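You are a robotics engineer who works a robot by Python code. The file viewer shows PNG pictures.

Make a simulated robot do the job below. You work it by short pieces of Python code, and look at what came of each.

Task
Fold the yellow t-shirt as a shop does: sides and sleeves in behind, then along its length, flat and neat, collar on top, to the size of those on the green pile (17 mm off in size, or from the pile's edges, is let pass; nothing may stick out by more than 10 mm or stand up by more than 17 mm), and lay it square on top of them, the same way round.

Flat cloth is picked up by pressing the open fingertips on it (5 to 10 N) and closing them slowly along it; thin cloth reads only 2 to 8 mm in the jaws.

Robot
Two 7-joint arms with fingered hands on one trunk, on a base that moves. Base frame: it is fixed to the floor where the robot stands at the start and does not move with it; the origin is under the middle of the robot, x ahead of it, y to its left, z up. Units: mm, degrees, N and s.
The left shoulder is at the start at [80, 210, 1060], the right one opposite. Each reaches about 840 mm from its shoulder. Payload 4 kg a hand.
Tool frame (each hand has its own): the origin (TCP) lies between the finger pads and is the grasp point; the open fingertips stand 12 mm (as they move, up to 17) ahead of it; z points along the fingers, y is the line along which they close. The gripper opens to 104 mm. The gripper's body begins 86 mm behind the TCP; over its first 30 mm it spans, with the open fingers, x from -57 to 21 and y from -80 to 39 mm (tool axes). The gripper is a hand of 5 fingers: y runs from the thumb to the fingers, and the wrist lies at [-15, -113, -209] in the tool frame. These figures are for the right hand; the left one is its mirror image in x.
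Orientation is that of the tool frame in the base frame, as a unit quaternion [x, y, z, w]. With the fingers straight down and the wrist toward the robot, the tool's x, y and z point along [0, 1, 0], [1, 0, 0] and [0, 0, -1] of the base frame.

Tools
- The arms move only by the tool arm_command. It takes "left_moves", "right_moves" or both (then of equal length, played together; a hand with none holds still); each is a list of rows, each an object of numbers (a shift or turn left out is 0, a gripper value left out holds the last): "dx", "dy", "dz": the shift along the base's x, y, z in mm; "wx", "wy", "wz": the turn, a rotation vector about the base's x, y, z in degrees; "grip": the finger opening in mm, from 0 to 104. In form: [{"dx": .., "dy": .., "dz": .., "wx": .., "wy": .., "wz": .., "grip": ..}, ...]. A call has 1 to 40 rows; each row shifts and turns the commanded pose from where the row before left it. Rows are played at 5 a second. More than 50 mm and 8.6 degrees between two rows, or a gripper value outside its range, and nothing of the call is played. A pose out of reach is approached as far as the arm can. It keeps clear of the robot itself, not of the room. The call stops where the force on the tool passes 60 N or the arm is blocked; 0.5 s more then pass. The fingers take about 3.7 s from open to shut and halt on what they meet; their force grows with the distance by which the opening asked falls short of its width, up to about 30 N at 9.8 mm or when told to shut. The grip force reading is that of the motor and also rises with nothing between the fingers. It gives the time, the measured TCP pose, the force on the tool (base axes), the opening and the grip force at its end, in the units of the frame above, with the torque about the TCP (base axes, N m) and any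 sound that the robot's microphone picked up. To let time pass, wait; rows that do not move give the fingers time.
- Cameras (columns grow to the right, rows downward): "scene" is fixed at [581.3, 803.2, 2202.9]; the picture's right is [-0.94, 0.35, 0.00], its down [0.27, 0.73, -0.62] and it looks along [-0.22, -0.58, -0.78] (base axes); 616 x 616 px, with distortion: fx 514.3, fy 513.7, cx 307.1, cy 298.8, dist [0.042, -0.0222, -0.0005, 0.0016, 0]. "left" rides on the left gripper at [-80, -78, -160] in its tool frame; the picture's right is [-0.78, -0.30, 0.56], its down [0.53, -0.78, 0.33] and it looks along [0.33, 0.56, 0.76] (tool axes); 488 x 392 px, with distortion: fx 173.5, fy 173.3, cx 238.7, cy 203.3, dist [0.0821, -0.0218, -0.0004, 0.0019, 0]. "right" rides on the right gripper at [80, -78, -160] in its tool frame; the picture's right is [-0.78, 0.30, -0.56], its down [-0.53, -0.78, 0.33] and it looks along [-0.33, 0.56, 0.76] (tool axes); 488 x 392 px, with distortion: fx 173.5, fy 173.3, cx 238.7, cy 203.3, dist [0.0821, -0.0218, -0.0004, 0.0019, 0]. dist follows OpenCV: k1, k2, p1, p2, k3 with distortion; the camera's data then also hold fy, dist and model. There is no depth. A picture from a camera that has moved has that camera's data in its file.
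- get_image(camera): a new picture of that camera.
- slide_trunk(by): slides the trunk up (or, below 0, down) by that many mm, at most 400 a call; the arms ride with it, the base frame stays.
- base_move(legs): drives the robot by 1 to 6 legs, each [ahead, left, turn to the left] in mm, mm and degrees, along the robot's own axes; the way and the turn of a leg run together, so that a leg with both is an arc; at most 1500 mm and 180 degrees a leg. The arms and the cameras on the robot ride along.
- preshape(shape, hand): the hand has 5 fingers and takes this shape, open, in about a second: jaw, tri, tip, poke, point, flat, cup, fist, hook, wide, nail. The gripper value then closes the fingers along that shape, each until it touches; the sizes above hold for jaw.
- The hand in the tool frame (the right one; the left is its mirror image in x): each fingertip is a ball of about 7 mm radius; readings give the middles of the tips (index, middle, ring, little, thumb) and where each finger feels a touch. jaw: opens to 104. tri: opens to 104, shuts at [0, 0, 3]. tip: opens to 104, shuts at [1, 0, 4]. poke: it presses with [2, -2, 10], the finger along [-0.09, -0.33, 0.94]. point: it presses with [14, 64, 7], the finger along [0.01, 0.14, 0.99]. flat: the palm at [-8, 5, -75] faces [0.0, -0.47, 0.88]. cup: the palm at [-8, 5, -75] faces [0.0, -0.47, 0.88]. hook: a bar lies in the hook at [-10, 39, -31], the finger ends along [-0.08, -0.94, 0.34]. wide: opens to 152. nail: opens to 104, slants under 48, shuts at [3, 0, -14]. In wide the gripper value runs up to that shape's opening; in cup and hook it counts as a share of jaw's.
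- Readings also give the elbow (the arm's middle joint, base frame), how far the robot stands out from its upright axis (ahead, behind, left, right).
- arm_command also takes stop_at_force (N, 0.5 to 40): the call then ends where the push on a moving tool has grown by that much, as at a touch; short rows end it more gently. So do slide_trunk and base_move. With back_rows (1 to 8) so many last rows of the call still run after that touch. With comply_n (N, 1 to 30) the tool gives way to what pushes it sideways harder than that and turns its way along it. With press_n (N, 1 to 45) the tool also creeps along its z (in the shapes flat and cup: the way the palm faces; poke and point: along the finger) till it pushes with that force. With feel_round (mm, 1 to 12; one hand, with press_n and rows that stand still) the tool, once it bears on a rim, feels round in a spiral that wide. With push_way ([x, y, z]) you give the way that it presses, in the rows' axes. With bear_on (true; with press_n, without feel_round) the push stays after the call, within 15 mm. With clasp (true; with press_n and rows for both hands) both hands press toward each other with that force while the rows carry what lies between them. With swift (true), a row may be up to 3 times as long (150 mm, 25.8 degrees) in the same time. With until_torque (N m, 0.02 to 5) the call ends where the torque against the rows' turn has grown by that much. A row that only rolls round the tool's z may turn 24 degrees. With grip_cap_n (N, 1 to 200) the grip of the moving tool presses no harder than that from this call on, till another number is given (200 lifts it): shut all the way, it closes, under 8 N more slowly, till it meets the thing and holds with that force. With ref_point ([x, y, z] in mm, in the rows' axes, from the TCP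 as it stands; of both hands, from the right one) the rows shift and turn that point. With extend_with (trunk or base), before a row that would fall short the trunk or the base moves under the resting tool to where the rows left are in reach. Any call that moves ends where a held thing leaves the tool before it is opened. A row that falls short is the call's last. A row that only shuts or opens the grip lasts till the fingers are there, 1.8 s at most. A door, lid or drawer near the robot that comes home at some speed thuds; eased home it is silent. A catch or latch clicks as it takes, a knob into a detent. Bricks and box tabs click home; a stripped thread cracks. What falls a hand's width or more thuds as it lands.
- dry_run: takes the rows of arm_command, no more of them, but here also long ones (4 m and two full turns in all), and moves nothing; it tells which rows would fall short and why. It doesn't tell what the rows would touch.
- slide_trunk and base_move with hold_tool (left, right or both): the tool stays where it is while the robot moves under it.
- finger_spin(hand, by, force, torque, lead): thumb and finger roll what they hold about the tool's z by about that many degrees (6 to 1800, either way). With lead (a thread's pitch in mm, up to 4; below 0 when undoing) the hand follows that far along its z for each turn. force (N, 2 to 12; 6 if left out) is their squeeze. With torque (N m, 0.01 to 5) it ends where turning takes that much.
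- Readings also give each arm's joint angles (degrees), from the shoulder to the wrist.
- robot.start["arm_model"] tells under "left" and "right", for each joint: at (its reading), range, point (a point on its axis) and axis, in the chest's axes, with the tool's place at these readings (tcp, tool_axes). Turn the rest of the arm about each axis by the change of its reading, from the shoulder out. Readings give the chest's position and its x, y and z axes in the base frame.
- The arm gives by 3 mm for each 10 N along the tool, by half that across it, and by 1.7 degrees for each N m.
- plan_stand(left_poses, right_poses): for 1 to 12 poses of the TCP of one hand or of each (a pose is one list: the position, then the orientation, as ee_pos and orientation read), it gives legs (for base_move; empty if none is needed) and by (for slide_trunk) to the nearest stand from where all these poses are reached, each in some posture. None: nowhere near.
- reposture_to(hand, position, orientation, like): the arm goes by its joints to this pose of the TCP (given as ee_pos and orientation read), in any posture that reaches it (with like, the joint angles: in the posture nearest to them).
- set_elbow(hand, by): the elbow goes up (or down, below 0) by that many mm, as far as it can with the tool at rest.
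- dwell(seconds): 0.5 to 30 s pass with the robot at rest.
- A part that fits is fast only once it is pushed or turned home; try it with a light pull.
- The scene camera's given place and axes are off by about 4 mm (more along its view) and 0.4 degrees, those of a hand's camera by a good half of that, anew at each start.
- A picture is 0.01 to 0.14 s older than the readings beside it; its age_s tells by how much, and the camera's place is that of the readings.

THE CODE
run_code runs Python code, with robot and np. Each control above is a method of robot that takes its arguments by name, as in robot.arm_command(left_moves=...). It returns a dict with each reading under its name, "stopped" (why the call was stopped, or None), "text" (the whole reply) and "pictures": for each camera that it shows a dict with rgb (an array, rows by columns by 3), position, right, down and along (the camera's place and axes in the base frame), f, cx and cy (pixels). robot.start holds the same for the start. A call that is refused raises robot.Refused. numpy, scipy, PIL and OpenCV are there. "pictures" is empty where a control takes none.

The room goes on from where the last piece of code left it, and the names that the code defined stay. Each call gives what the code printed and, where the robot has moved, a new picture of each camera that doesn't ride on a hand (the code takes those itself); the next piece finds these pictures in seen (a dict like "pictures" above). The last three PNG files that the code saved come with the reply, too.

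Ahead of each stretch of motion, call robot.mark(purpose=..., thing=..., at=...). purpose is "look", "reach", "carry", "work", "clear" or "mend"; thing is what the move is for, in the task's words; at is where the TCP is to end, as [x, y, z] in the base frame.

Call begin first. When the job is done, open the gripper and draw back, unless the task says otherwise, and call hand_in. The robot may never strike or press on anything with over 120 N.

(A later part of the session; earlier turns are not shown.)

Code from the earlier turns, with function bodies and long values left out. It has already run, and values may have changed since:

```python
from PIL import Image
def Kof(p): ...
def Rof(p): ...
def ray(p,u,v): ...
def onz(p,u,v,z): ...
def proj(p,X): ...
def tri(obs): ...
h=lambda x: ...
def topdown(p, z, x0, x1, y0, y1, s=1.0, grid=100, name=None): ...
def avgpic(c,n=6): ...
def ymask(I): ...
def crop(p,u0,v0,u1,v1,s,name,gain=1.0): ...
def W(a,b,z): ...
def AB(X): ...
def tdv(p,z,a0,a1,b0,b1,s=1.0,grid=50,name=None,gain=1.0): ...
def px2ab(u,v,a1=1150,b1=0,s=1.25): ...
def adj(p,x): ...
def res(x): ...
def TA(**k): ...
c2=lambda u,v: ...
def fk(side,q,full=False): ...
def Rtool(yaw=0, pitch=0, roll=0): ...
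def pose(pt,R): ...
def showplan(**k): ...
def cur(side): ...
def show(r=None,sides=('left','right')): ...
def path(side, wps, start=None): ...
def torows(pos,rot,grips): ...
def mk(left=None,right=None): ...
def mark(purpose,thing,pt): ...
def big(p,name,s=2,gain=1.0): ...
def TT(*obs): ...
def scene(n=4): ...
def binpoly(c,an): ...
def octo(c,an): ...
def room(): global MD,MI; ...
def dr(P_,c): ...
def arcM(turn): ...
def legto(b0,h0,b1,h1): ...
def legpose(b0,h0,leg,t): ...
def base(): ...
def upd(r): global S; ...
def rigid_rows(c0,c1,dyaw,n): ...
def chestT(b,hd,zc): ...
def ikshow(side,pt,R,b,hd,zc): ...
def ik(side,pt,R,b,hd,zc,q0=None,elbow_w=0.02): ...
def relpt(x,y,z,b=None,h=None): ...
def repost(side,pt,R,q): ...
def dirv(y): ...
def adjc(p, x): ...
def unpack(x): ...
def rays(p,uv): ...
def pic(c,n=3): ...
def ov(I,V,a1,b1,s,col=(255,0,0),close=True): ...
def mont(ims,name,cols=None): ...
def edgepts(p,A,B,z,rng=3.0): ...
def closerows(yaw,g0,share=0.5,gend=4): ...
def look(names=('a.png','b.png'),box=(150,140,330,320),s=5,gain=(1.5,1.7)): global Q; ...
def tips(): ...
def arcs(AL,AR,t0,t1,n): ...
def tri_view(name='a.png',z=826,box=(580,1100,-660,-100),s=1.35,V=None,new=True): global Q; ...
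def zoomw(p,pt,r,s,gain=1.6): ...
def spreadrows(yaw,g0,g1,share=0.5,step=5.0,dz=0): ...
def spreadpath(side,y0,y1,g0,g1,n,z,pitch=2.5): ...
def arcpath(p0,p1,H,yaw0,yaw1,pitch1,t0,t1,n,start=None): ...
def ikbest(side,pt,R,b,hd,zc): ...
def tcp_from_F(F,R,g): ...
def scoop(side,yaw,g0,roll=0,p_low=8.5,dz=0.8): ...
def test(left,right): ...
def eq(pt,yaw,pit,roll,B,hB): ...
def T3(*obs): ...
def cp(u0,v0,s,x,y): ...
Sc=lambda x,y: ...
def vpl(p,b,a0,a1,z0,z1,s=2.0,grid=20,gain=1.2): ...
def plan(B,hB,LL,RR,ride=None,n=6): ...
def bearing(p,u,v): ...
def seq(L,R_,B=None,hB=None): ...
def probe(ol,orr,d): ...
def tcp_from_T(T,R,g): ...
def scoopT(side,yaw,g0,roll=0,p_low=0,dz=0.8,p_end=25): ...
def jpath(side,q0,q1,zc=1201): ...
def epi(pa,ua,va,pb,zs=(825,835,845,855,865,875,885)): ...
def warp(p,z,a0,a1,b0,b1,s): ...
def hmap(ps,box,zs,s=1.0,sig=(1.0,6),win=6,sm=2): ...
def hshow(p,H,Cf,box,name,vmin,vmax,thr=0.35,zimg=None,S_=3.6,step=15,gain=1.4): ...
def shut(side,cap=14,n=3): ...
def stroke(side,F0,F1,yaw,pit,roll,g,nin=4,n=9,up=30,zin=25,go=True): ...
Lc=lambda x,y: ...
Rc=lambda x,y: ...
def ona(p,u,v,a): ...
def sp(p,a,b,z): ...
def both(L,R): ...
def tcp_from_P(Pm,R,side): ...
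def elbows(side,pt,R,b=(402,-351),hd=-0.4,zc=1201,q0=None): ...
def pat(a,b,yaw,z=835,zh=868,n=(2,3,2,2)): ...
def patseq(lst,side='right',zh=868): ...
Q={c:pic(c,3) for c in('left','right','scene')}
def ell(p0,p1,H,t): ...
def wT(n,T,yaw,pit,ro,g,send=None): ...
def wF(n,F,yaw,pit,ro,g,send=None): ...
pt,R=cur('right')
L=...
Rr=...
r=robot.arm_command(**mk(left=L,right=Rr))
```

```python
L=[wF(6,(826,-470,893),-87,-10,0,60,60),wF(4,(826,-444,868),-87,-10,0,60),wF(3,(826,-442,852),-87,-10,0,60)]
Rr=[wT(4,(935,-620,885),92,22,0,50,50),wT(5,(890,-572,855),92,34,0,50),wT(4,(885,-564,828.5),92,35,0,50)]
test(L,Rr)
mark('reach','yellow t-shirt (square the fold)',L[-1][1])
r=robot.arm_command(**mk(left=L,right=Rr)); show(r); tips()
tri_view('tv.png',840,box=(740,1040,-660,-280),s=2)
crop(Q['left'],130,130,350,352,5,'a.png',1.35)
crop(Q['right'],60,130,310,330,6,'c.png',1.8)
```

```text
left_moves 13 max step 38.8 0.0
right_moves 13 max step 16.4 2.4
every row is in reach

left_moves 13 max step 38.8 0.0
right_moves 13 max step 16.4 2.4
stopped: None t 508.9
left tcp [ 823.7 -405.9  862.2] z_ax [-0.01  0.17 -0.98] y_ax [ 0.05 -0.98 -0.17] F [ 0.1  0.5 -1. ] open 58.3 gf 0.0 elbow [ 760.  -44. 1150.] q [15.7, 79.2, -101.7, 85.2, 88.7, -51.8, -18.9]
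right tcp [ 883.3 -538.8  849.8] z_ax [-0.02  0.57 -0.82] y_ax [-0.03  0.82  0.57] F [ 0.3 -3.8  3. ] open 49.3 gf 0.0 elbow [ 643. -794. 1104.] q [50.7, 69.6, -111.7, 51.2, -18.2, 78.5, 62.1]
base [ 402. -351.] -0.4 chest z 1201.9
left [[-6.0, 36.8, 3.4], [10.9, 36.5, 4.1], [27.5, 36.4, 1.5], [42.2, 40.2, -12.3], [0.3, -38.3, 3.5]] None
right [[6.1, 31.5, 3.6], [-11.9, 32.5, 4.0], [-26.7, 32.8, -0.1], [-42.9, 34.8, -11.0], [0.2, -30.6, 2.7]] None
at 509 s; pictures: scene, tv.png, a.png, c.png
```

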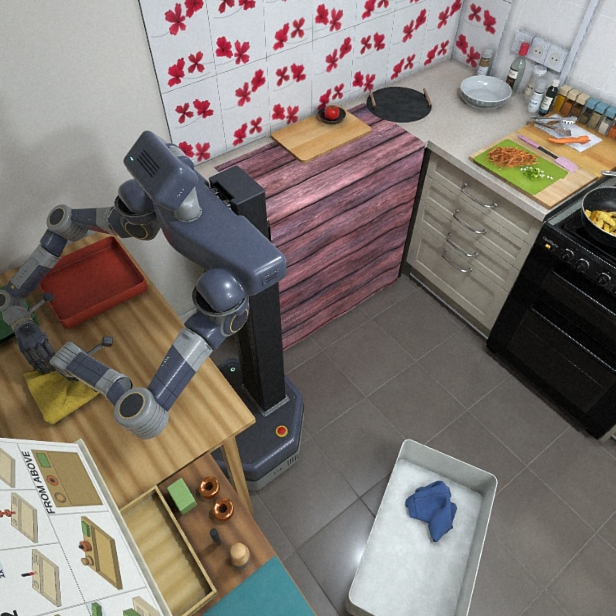

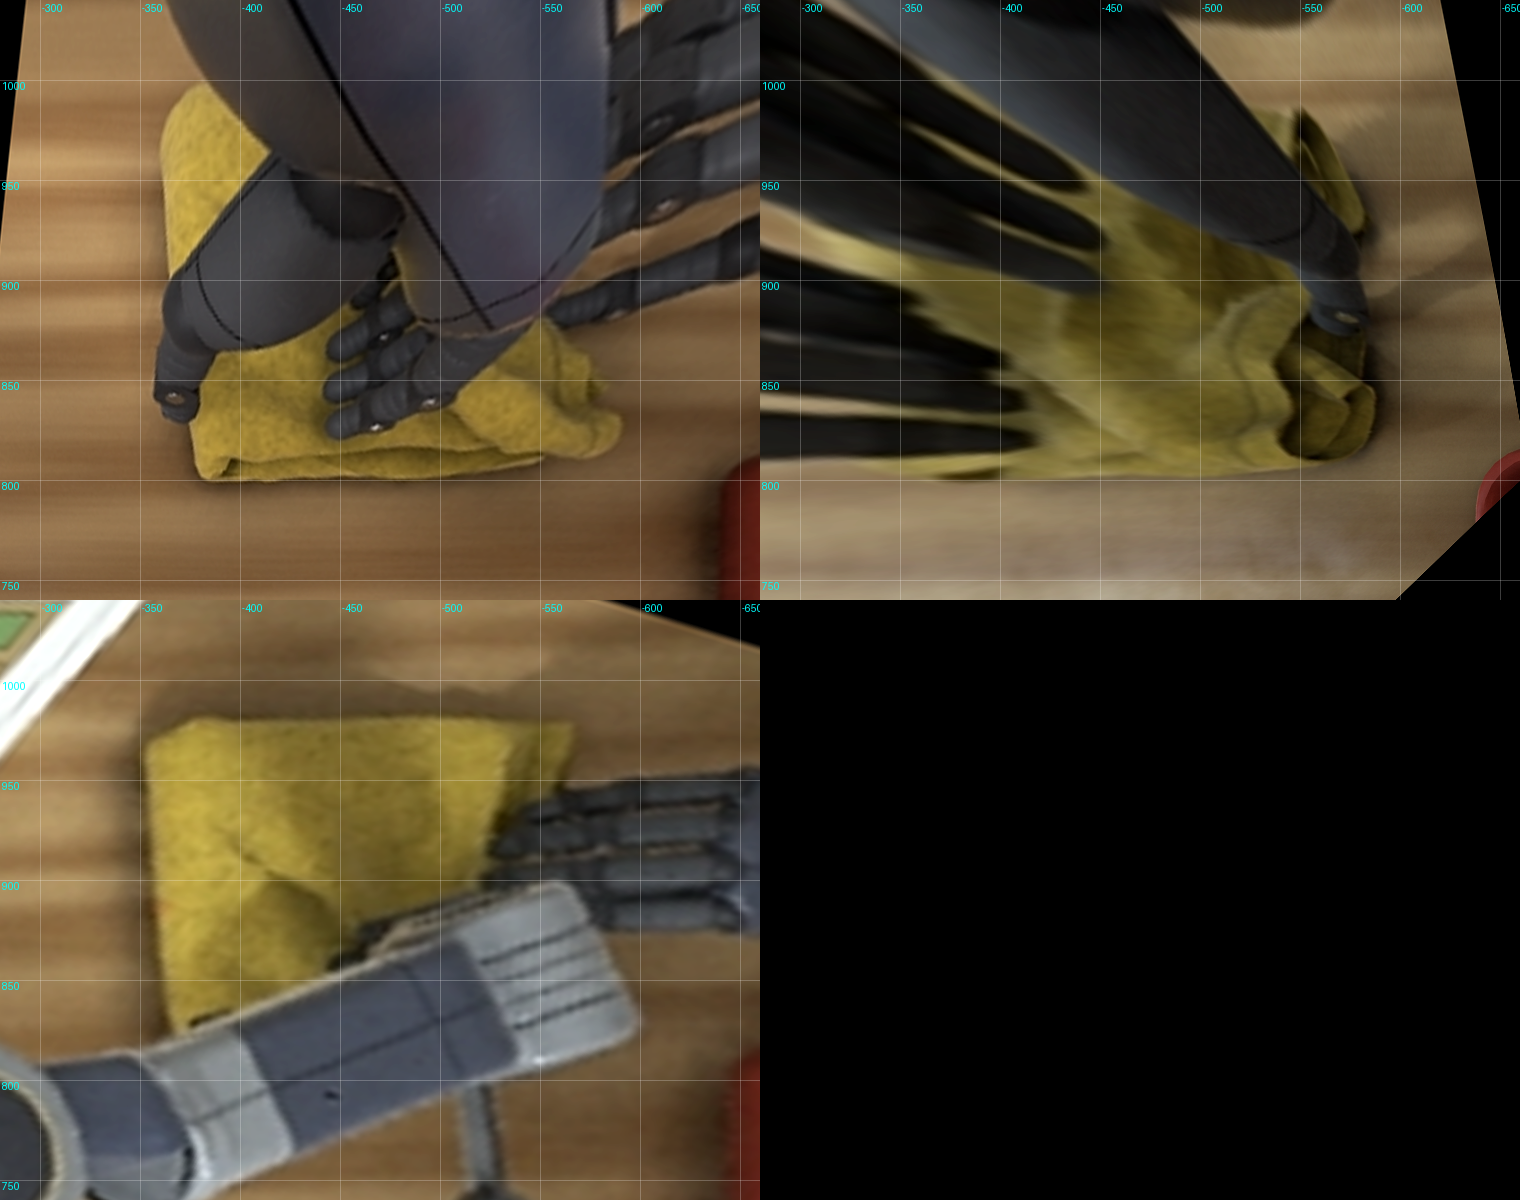

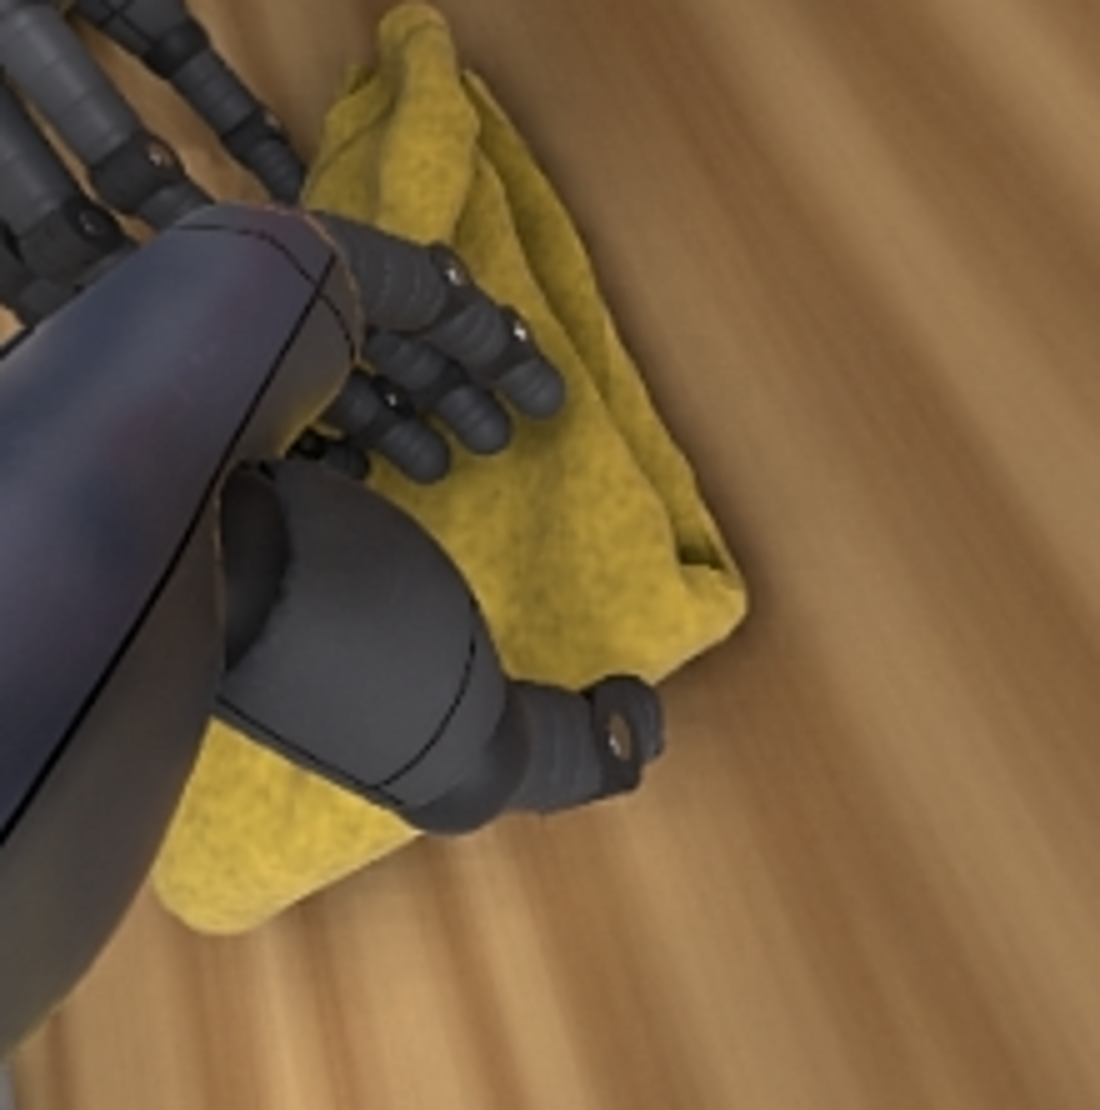

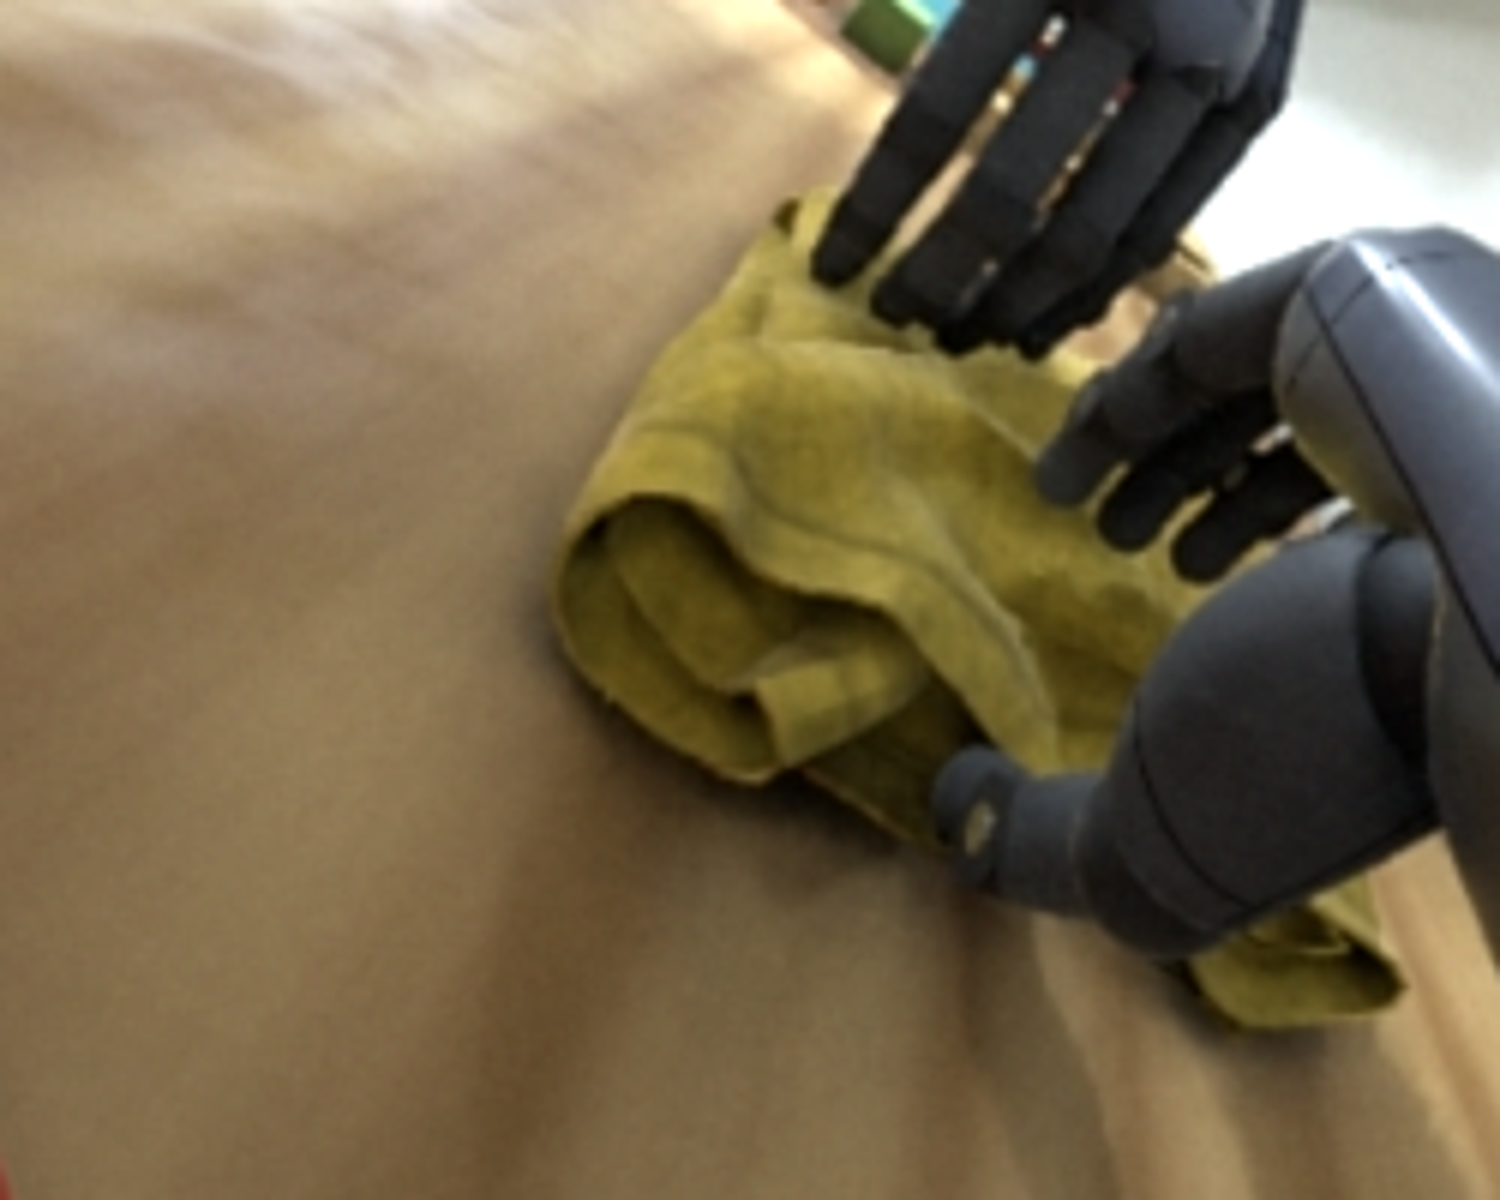

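```python
L=[wF(2,(824,-441,840),-87,-10,0,59),wF(5,(823,-416,839.5),-87,-10,0,59)]
mark('work','yellow t-shirt (square the fold)',L[-1][1])
r=robot.arm_command(**mk(left=L)); show(r); tips()
tri_view('tv.png',840,box=(740,1040,-660,-280),s=2)
crop(Q['left'],130,130,350,352,5,'a.png',1.35)
crop(Q['right'],60,130,310,330,6,'c.png',1.8)
```

```text
left_moves 7 max step 8.1 0.1
stopped: None t 511.4
left tcp [ 820.9 -381.4  849.6] z_ax [-0.01  0.17 -0.98] y_ax [ 0.05 -0.98 -0.17] F [ 2.3 -2.7  0.1] open 59.4 gf 0.0 elbow [ 750.  -22. 1141.] q [20.4, 77.3, -103.0, 87.5, 87.3, -51.2, -21.1]
right tcp [ 883.3 -538.1  851.2] z_ax [-0.02  0.57 -0.82] y_ax [-0.03  0.82  0.57] F [ 0.  -2.9  6.4] open 50.4 gf 0.0 elbow [ 643. -794. 1105.] q [50.7, 69.7, -111.7, 51.3, -18.1, 78.4, 62.2]
base [ 402. -351.] -0.4 chest z 1201.9
left [[-6.0, 36.8, 3.4], [10.5, 37.4, 4.6], [27.5, 36.4, 1.5], [42.2, 40.2, -12.3], [0.3, -38.3, 3.5]] None
right [[6.1, 31.5, 3.6], [-11.9, 32.5, 4.0], [-26.7, 32.8, -0.1], [-42.9, 34.8, -11.0], [-0.4, -31.9, 3.0]] None
at 512 s; pictures: scene, tv.png, a.png, c.png
```

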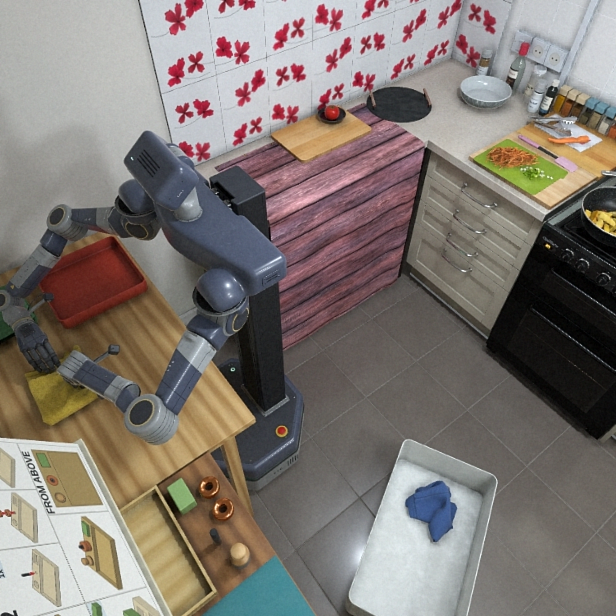

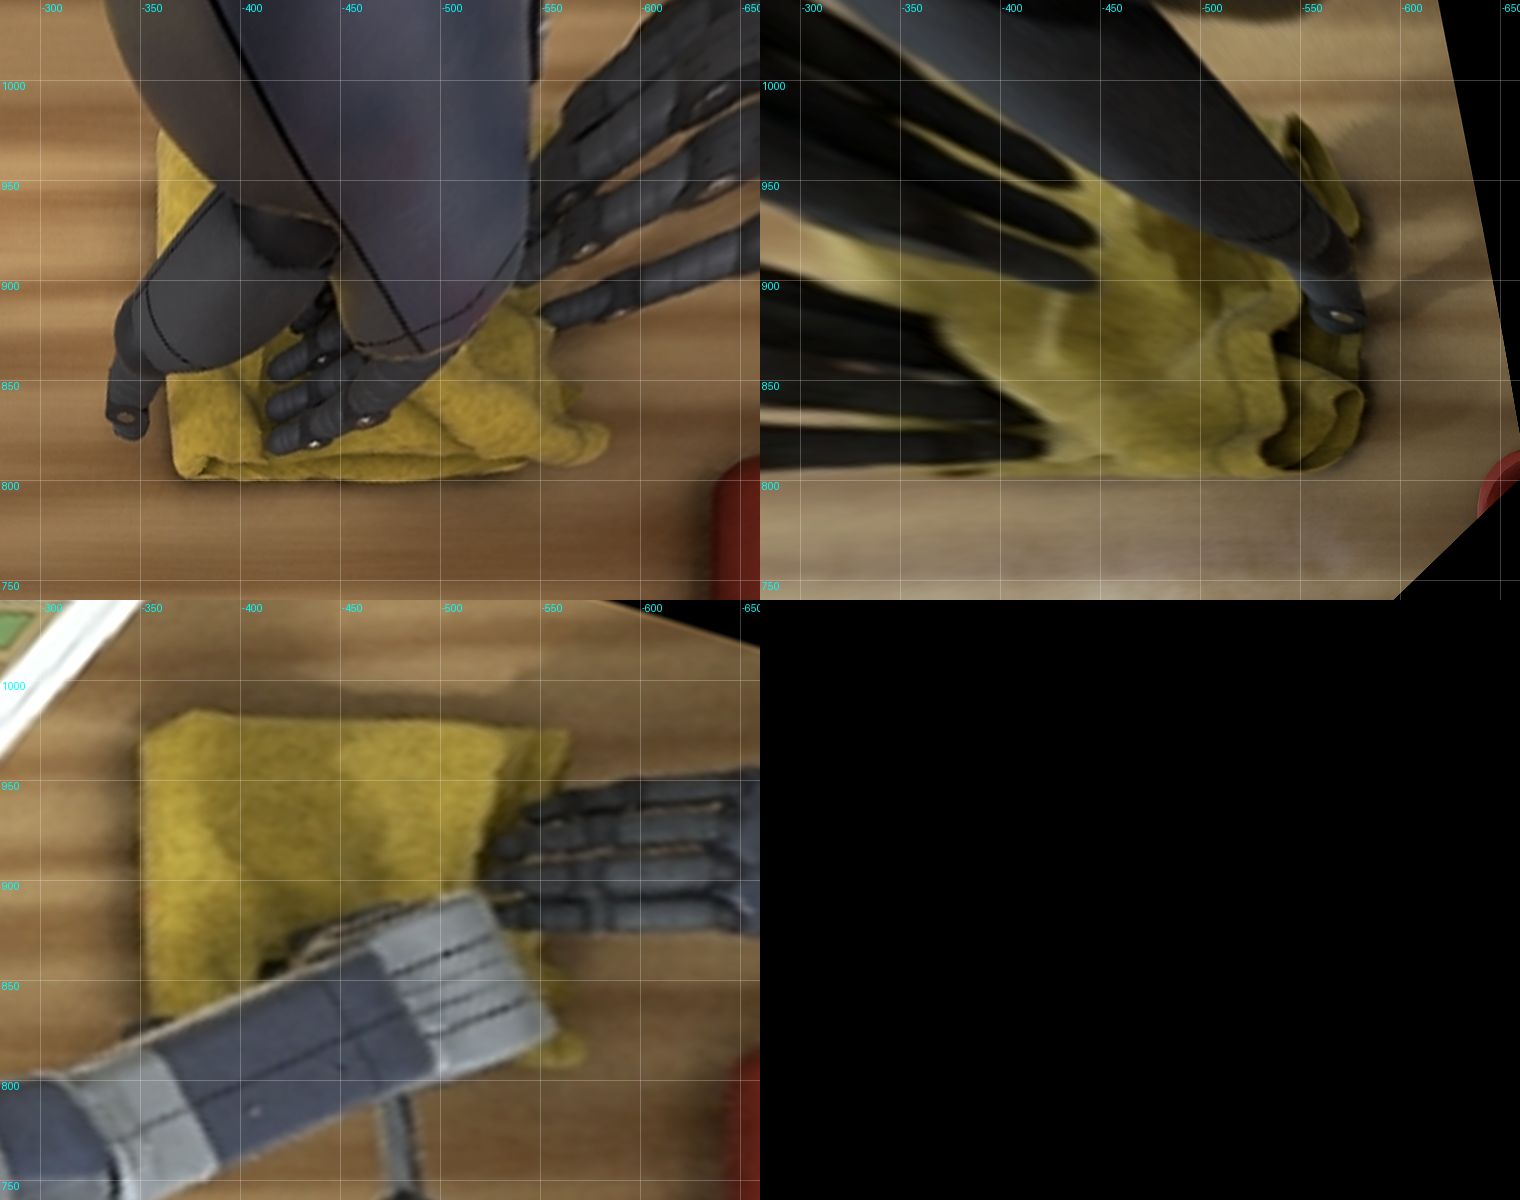

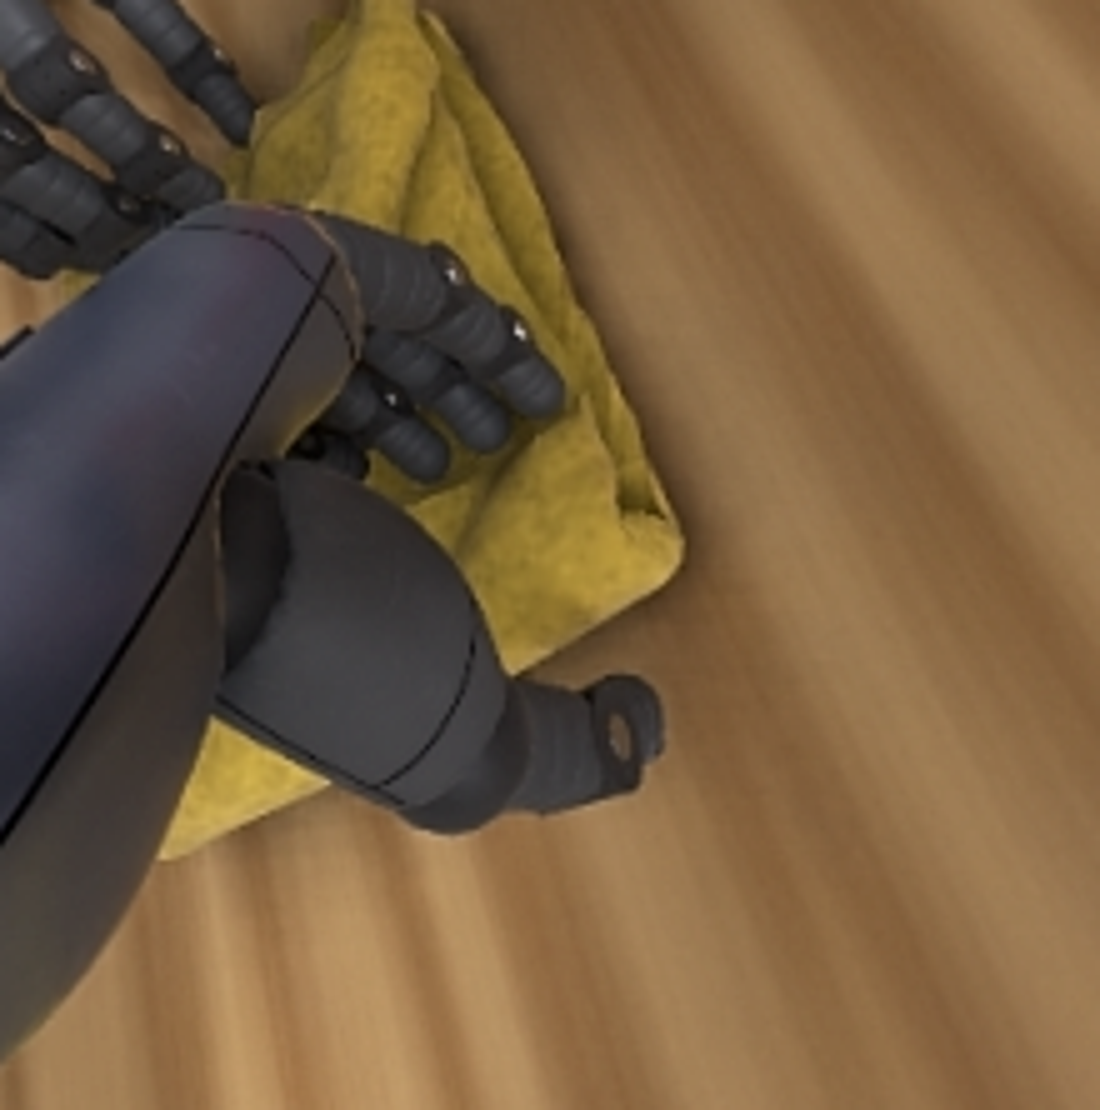

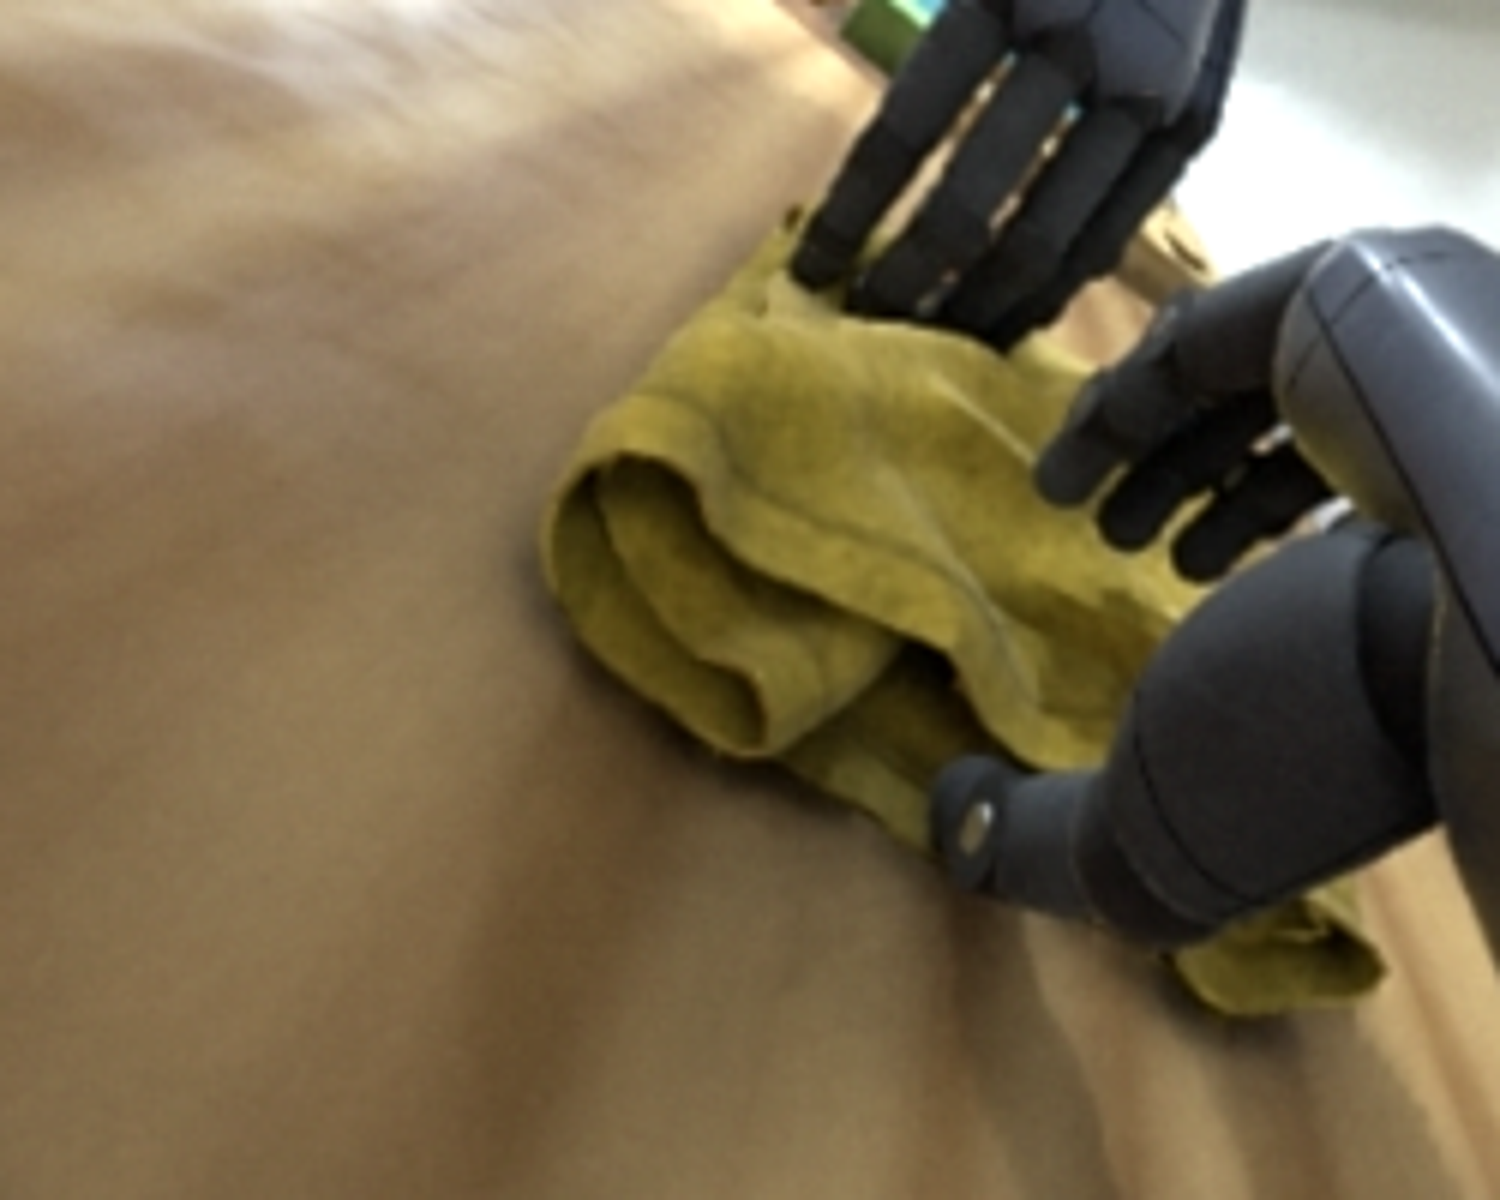

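```python
pl,Rl=cur('left'); pr,Rr_=cur('right')
Rf=Rtool(10,28,0)
L=[(2,pl+[0,2,30],Rl),(9,(860,-235,985),Rtool(-80,0,0))]
Rr=[(2,pr+[0,-4,28],Rr_),(11,(880,-470,885),Rf)]
L.append((2,None,None))
test(L,Rr)
mark('reach','yellow t-shirt (press the length fold)',tcp_from_P((850,-465,836),Rf,'right'))
r=robot.arm_command(**mk(left=L,right=Rr)); show(r)
r=robot.preshape(shape='flat',hand='right'); show(r,('right',))
tri_view('tv.png',845,box=(740,1040,-660,-280),s=2)
elbows('right',tcp_from_P((850,-390,836),Rf,'right'),Rf)
```

```text
left_moves 13 max step 28.3 1.4
right_moves 13 max step 17.9 7.5
every row is in reach

left_moves 13 max step 28.3 1.4
right_moves 13 max step 17.9 7.5
stopped: None t 518.3
left tcp [ 861.1 -234.1  984.8] z_ax [ 0.01  0.   -1.  ] y_ax [ 0.18 -0.98 -0.  ] F [-1.3 -2.1 -1.8] open 59.4 gf 0.0 elbow [ 653.  104. 1175.] q [51.5, 85.0, -86.9, 96.1, 107.8, -63.6, -39.8]
right tcp [ 881.  -470.5  881.8] z_ax [ 0.46  0.08 -0.88] y_ax [0.87 0.15 0.47] F [ 0.3 -1.9  0.3] open 51.1 gf 0.1 elbow [ 553. -790. 1021.] q [67.6, 51.1, -120.4, 116.3, -19.8, -53.2, 76.0]
base [ 402. -351.] -0.4 chest z 1201.8
stopped: None t 519.2
right tcp [ 880.8 -470.3  882.3] z_ax [ 0.46  0.08 -0.88] y_ax [0.87 0.15 0.47] F [ 0.4 -1.8  0.5] open 96.1 gf 0.1 elbow [ 553. -790. 1021.] q [67.7, 51.1, -120.4, 116.4, -19.8, -53.2, 76.0]
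base [ 402. -351.] -0.4 chest z 1201.8
  950 [  50.   31. -118.   91.  -40.  -53.   88.] err 0.0 elbow [ 568. -698.  950.]
  1000 [  36.   46. -124.   91.  -32.  -63.  104.] err 0.0 elbow [ 646. -706. 1000.]
  1050 [  25.   57. -131.   91.  -24.  -70.  118.] err 0.0 elbow [ 705. -685. 1050.]
  1100 [  13.   67. -140.   91.  -14.  -74.  132.] err 0.0 elbow [ 749. -641. 1100.]
  1150 [   4.   74. -147.   91.   -6.  -76.  142.] err 1.1 elbow [ 768. -596. 1135.]
at 519 s; pictures: scene, tv.png
```

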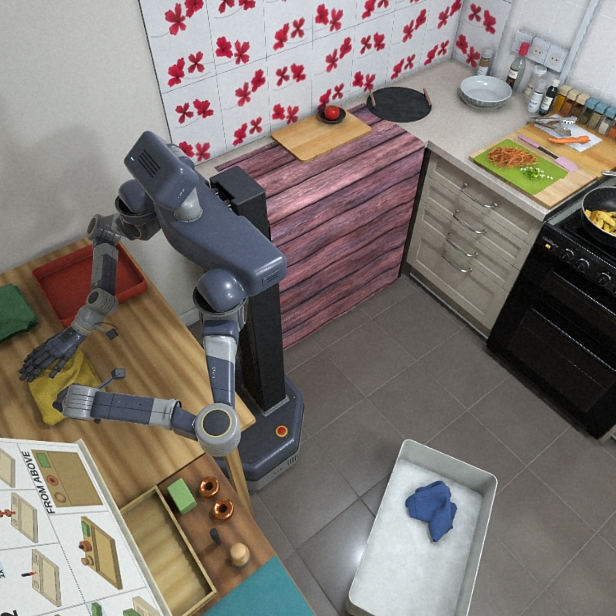

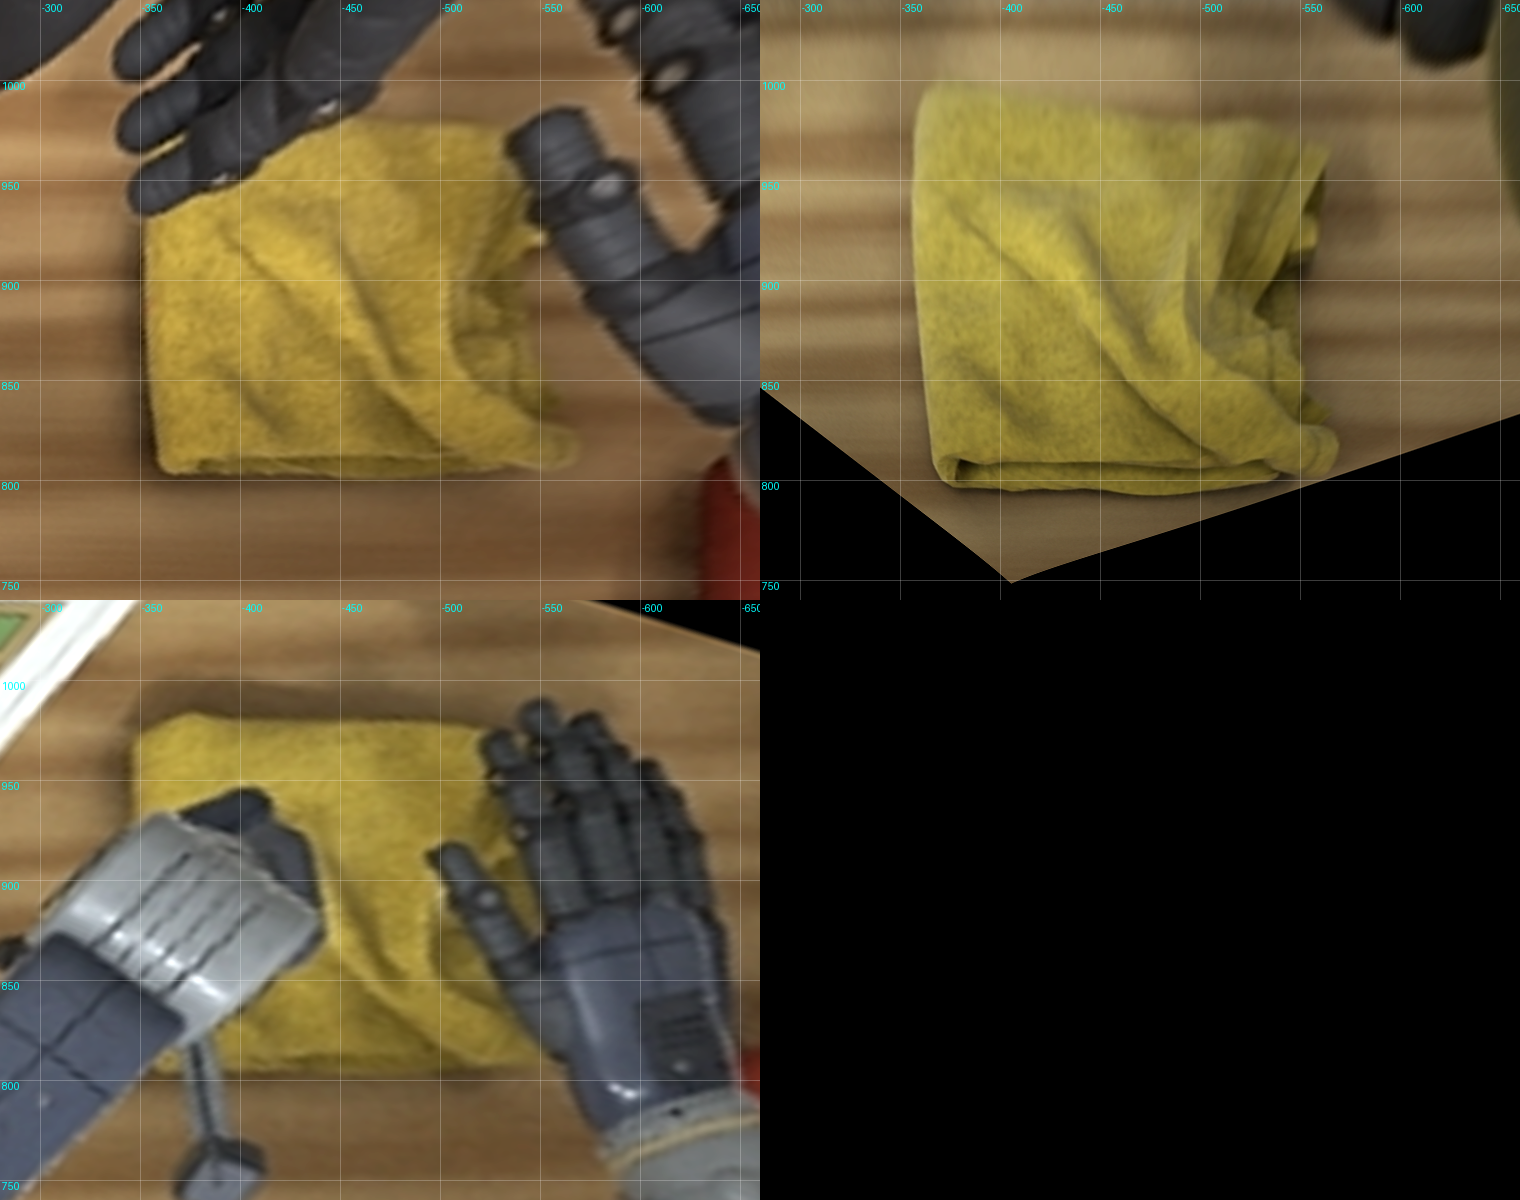

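```python
mark('work','yellow t-shirt (press the length fold)',tcp_from_P((852,-388,835),Rf,'right'))
r=robot.set_elbow(hand='right',by=90); show(r,('right',))
def P_(a,b,z,yaw): R=Rtool(yaw,28,0); return tcp_from_P((a,b,z),R,'right'),R
w=[(3,*P_(852,-466,885,8)),(4,*P_(852,-462,837,8)),(2,None,None),(2,*P_(852,-458,872,8)),(3,*P_(854,-390,876,8)),(4,*P_(854,-388,835,8)),(3,None,None)]
test(None,w)
r=robot.arm_command(**mk(right=w)); show(r,('right',))
tri_view('tv.png',838,box=(740,1040,-660,-280),s=2)
mont([Image.fromarray(np.clip(Q[c]['rgb']*1.35,0,255).astype(np.uint8)).resize((976,784),Image.BICUBIC) for c in('left','right')],'hc.png',2)
```

```text
stopped: None t 520.5
right tcp [ 881.  -470.4  882.2] z_ax [ 0.46  0.08 -0.88] y_ax [0.87 0.15 0.47] F [ 0.9 -0.9 -0.2] open 96.1 gf 0.0 elbow [ 636. -801. 1110.] q [53.4, 69.9, -127.4, 116.5, -19.6, -61.0, 101.3]
base [ 402. -351.] -0.4 chest z 1201.1
right_moves 21 max step 31.8 0.7
every row is in reach
right fingertips at the last pose, as now bent (base frame): [[1016.0, -49.0, 833.0], [1036.0, -65.0, 833.0], [1037.0, -88.0, 834.0], [1024.0, -119.0, 834.0], [964.0, -43.0, 835.0]]
right_moves 21 max step 31.8 0.7
stopped: None t 525.1
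right tcp [ 883.6 -375.8  768.6] z_ax [ 0.47  0.06 -0.88] y_ax [0.87 0.12 0.47] F [ 1.  -2.3  6.5] open 0.0 gf 0.1 elbow [ 661. -698. 1006.] q [32.7, 47.1, -123.7, 90.7, -30.4, -66.6, 106.0]
base [ 402. -351.] -0.4 chest z 1202.0
at 525 s; pictures: scene, tv.png, hc.png
```

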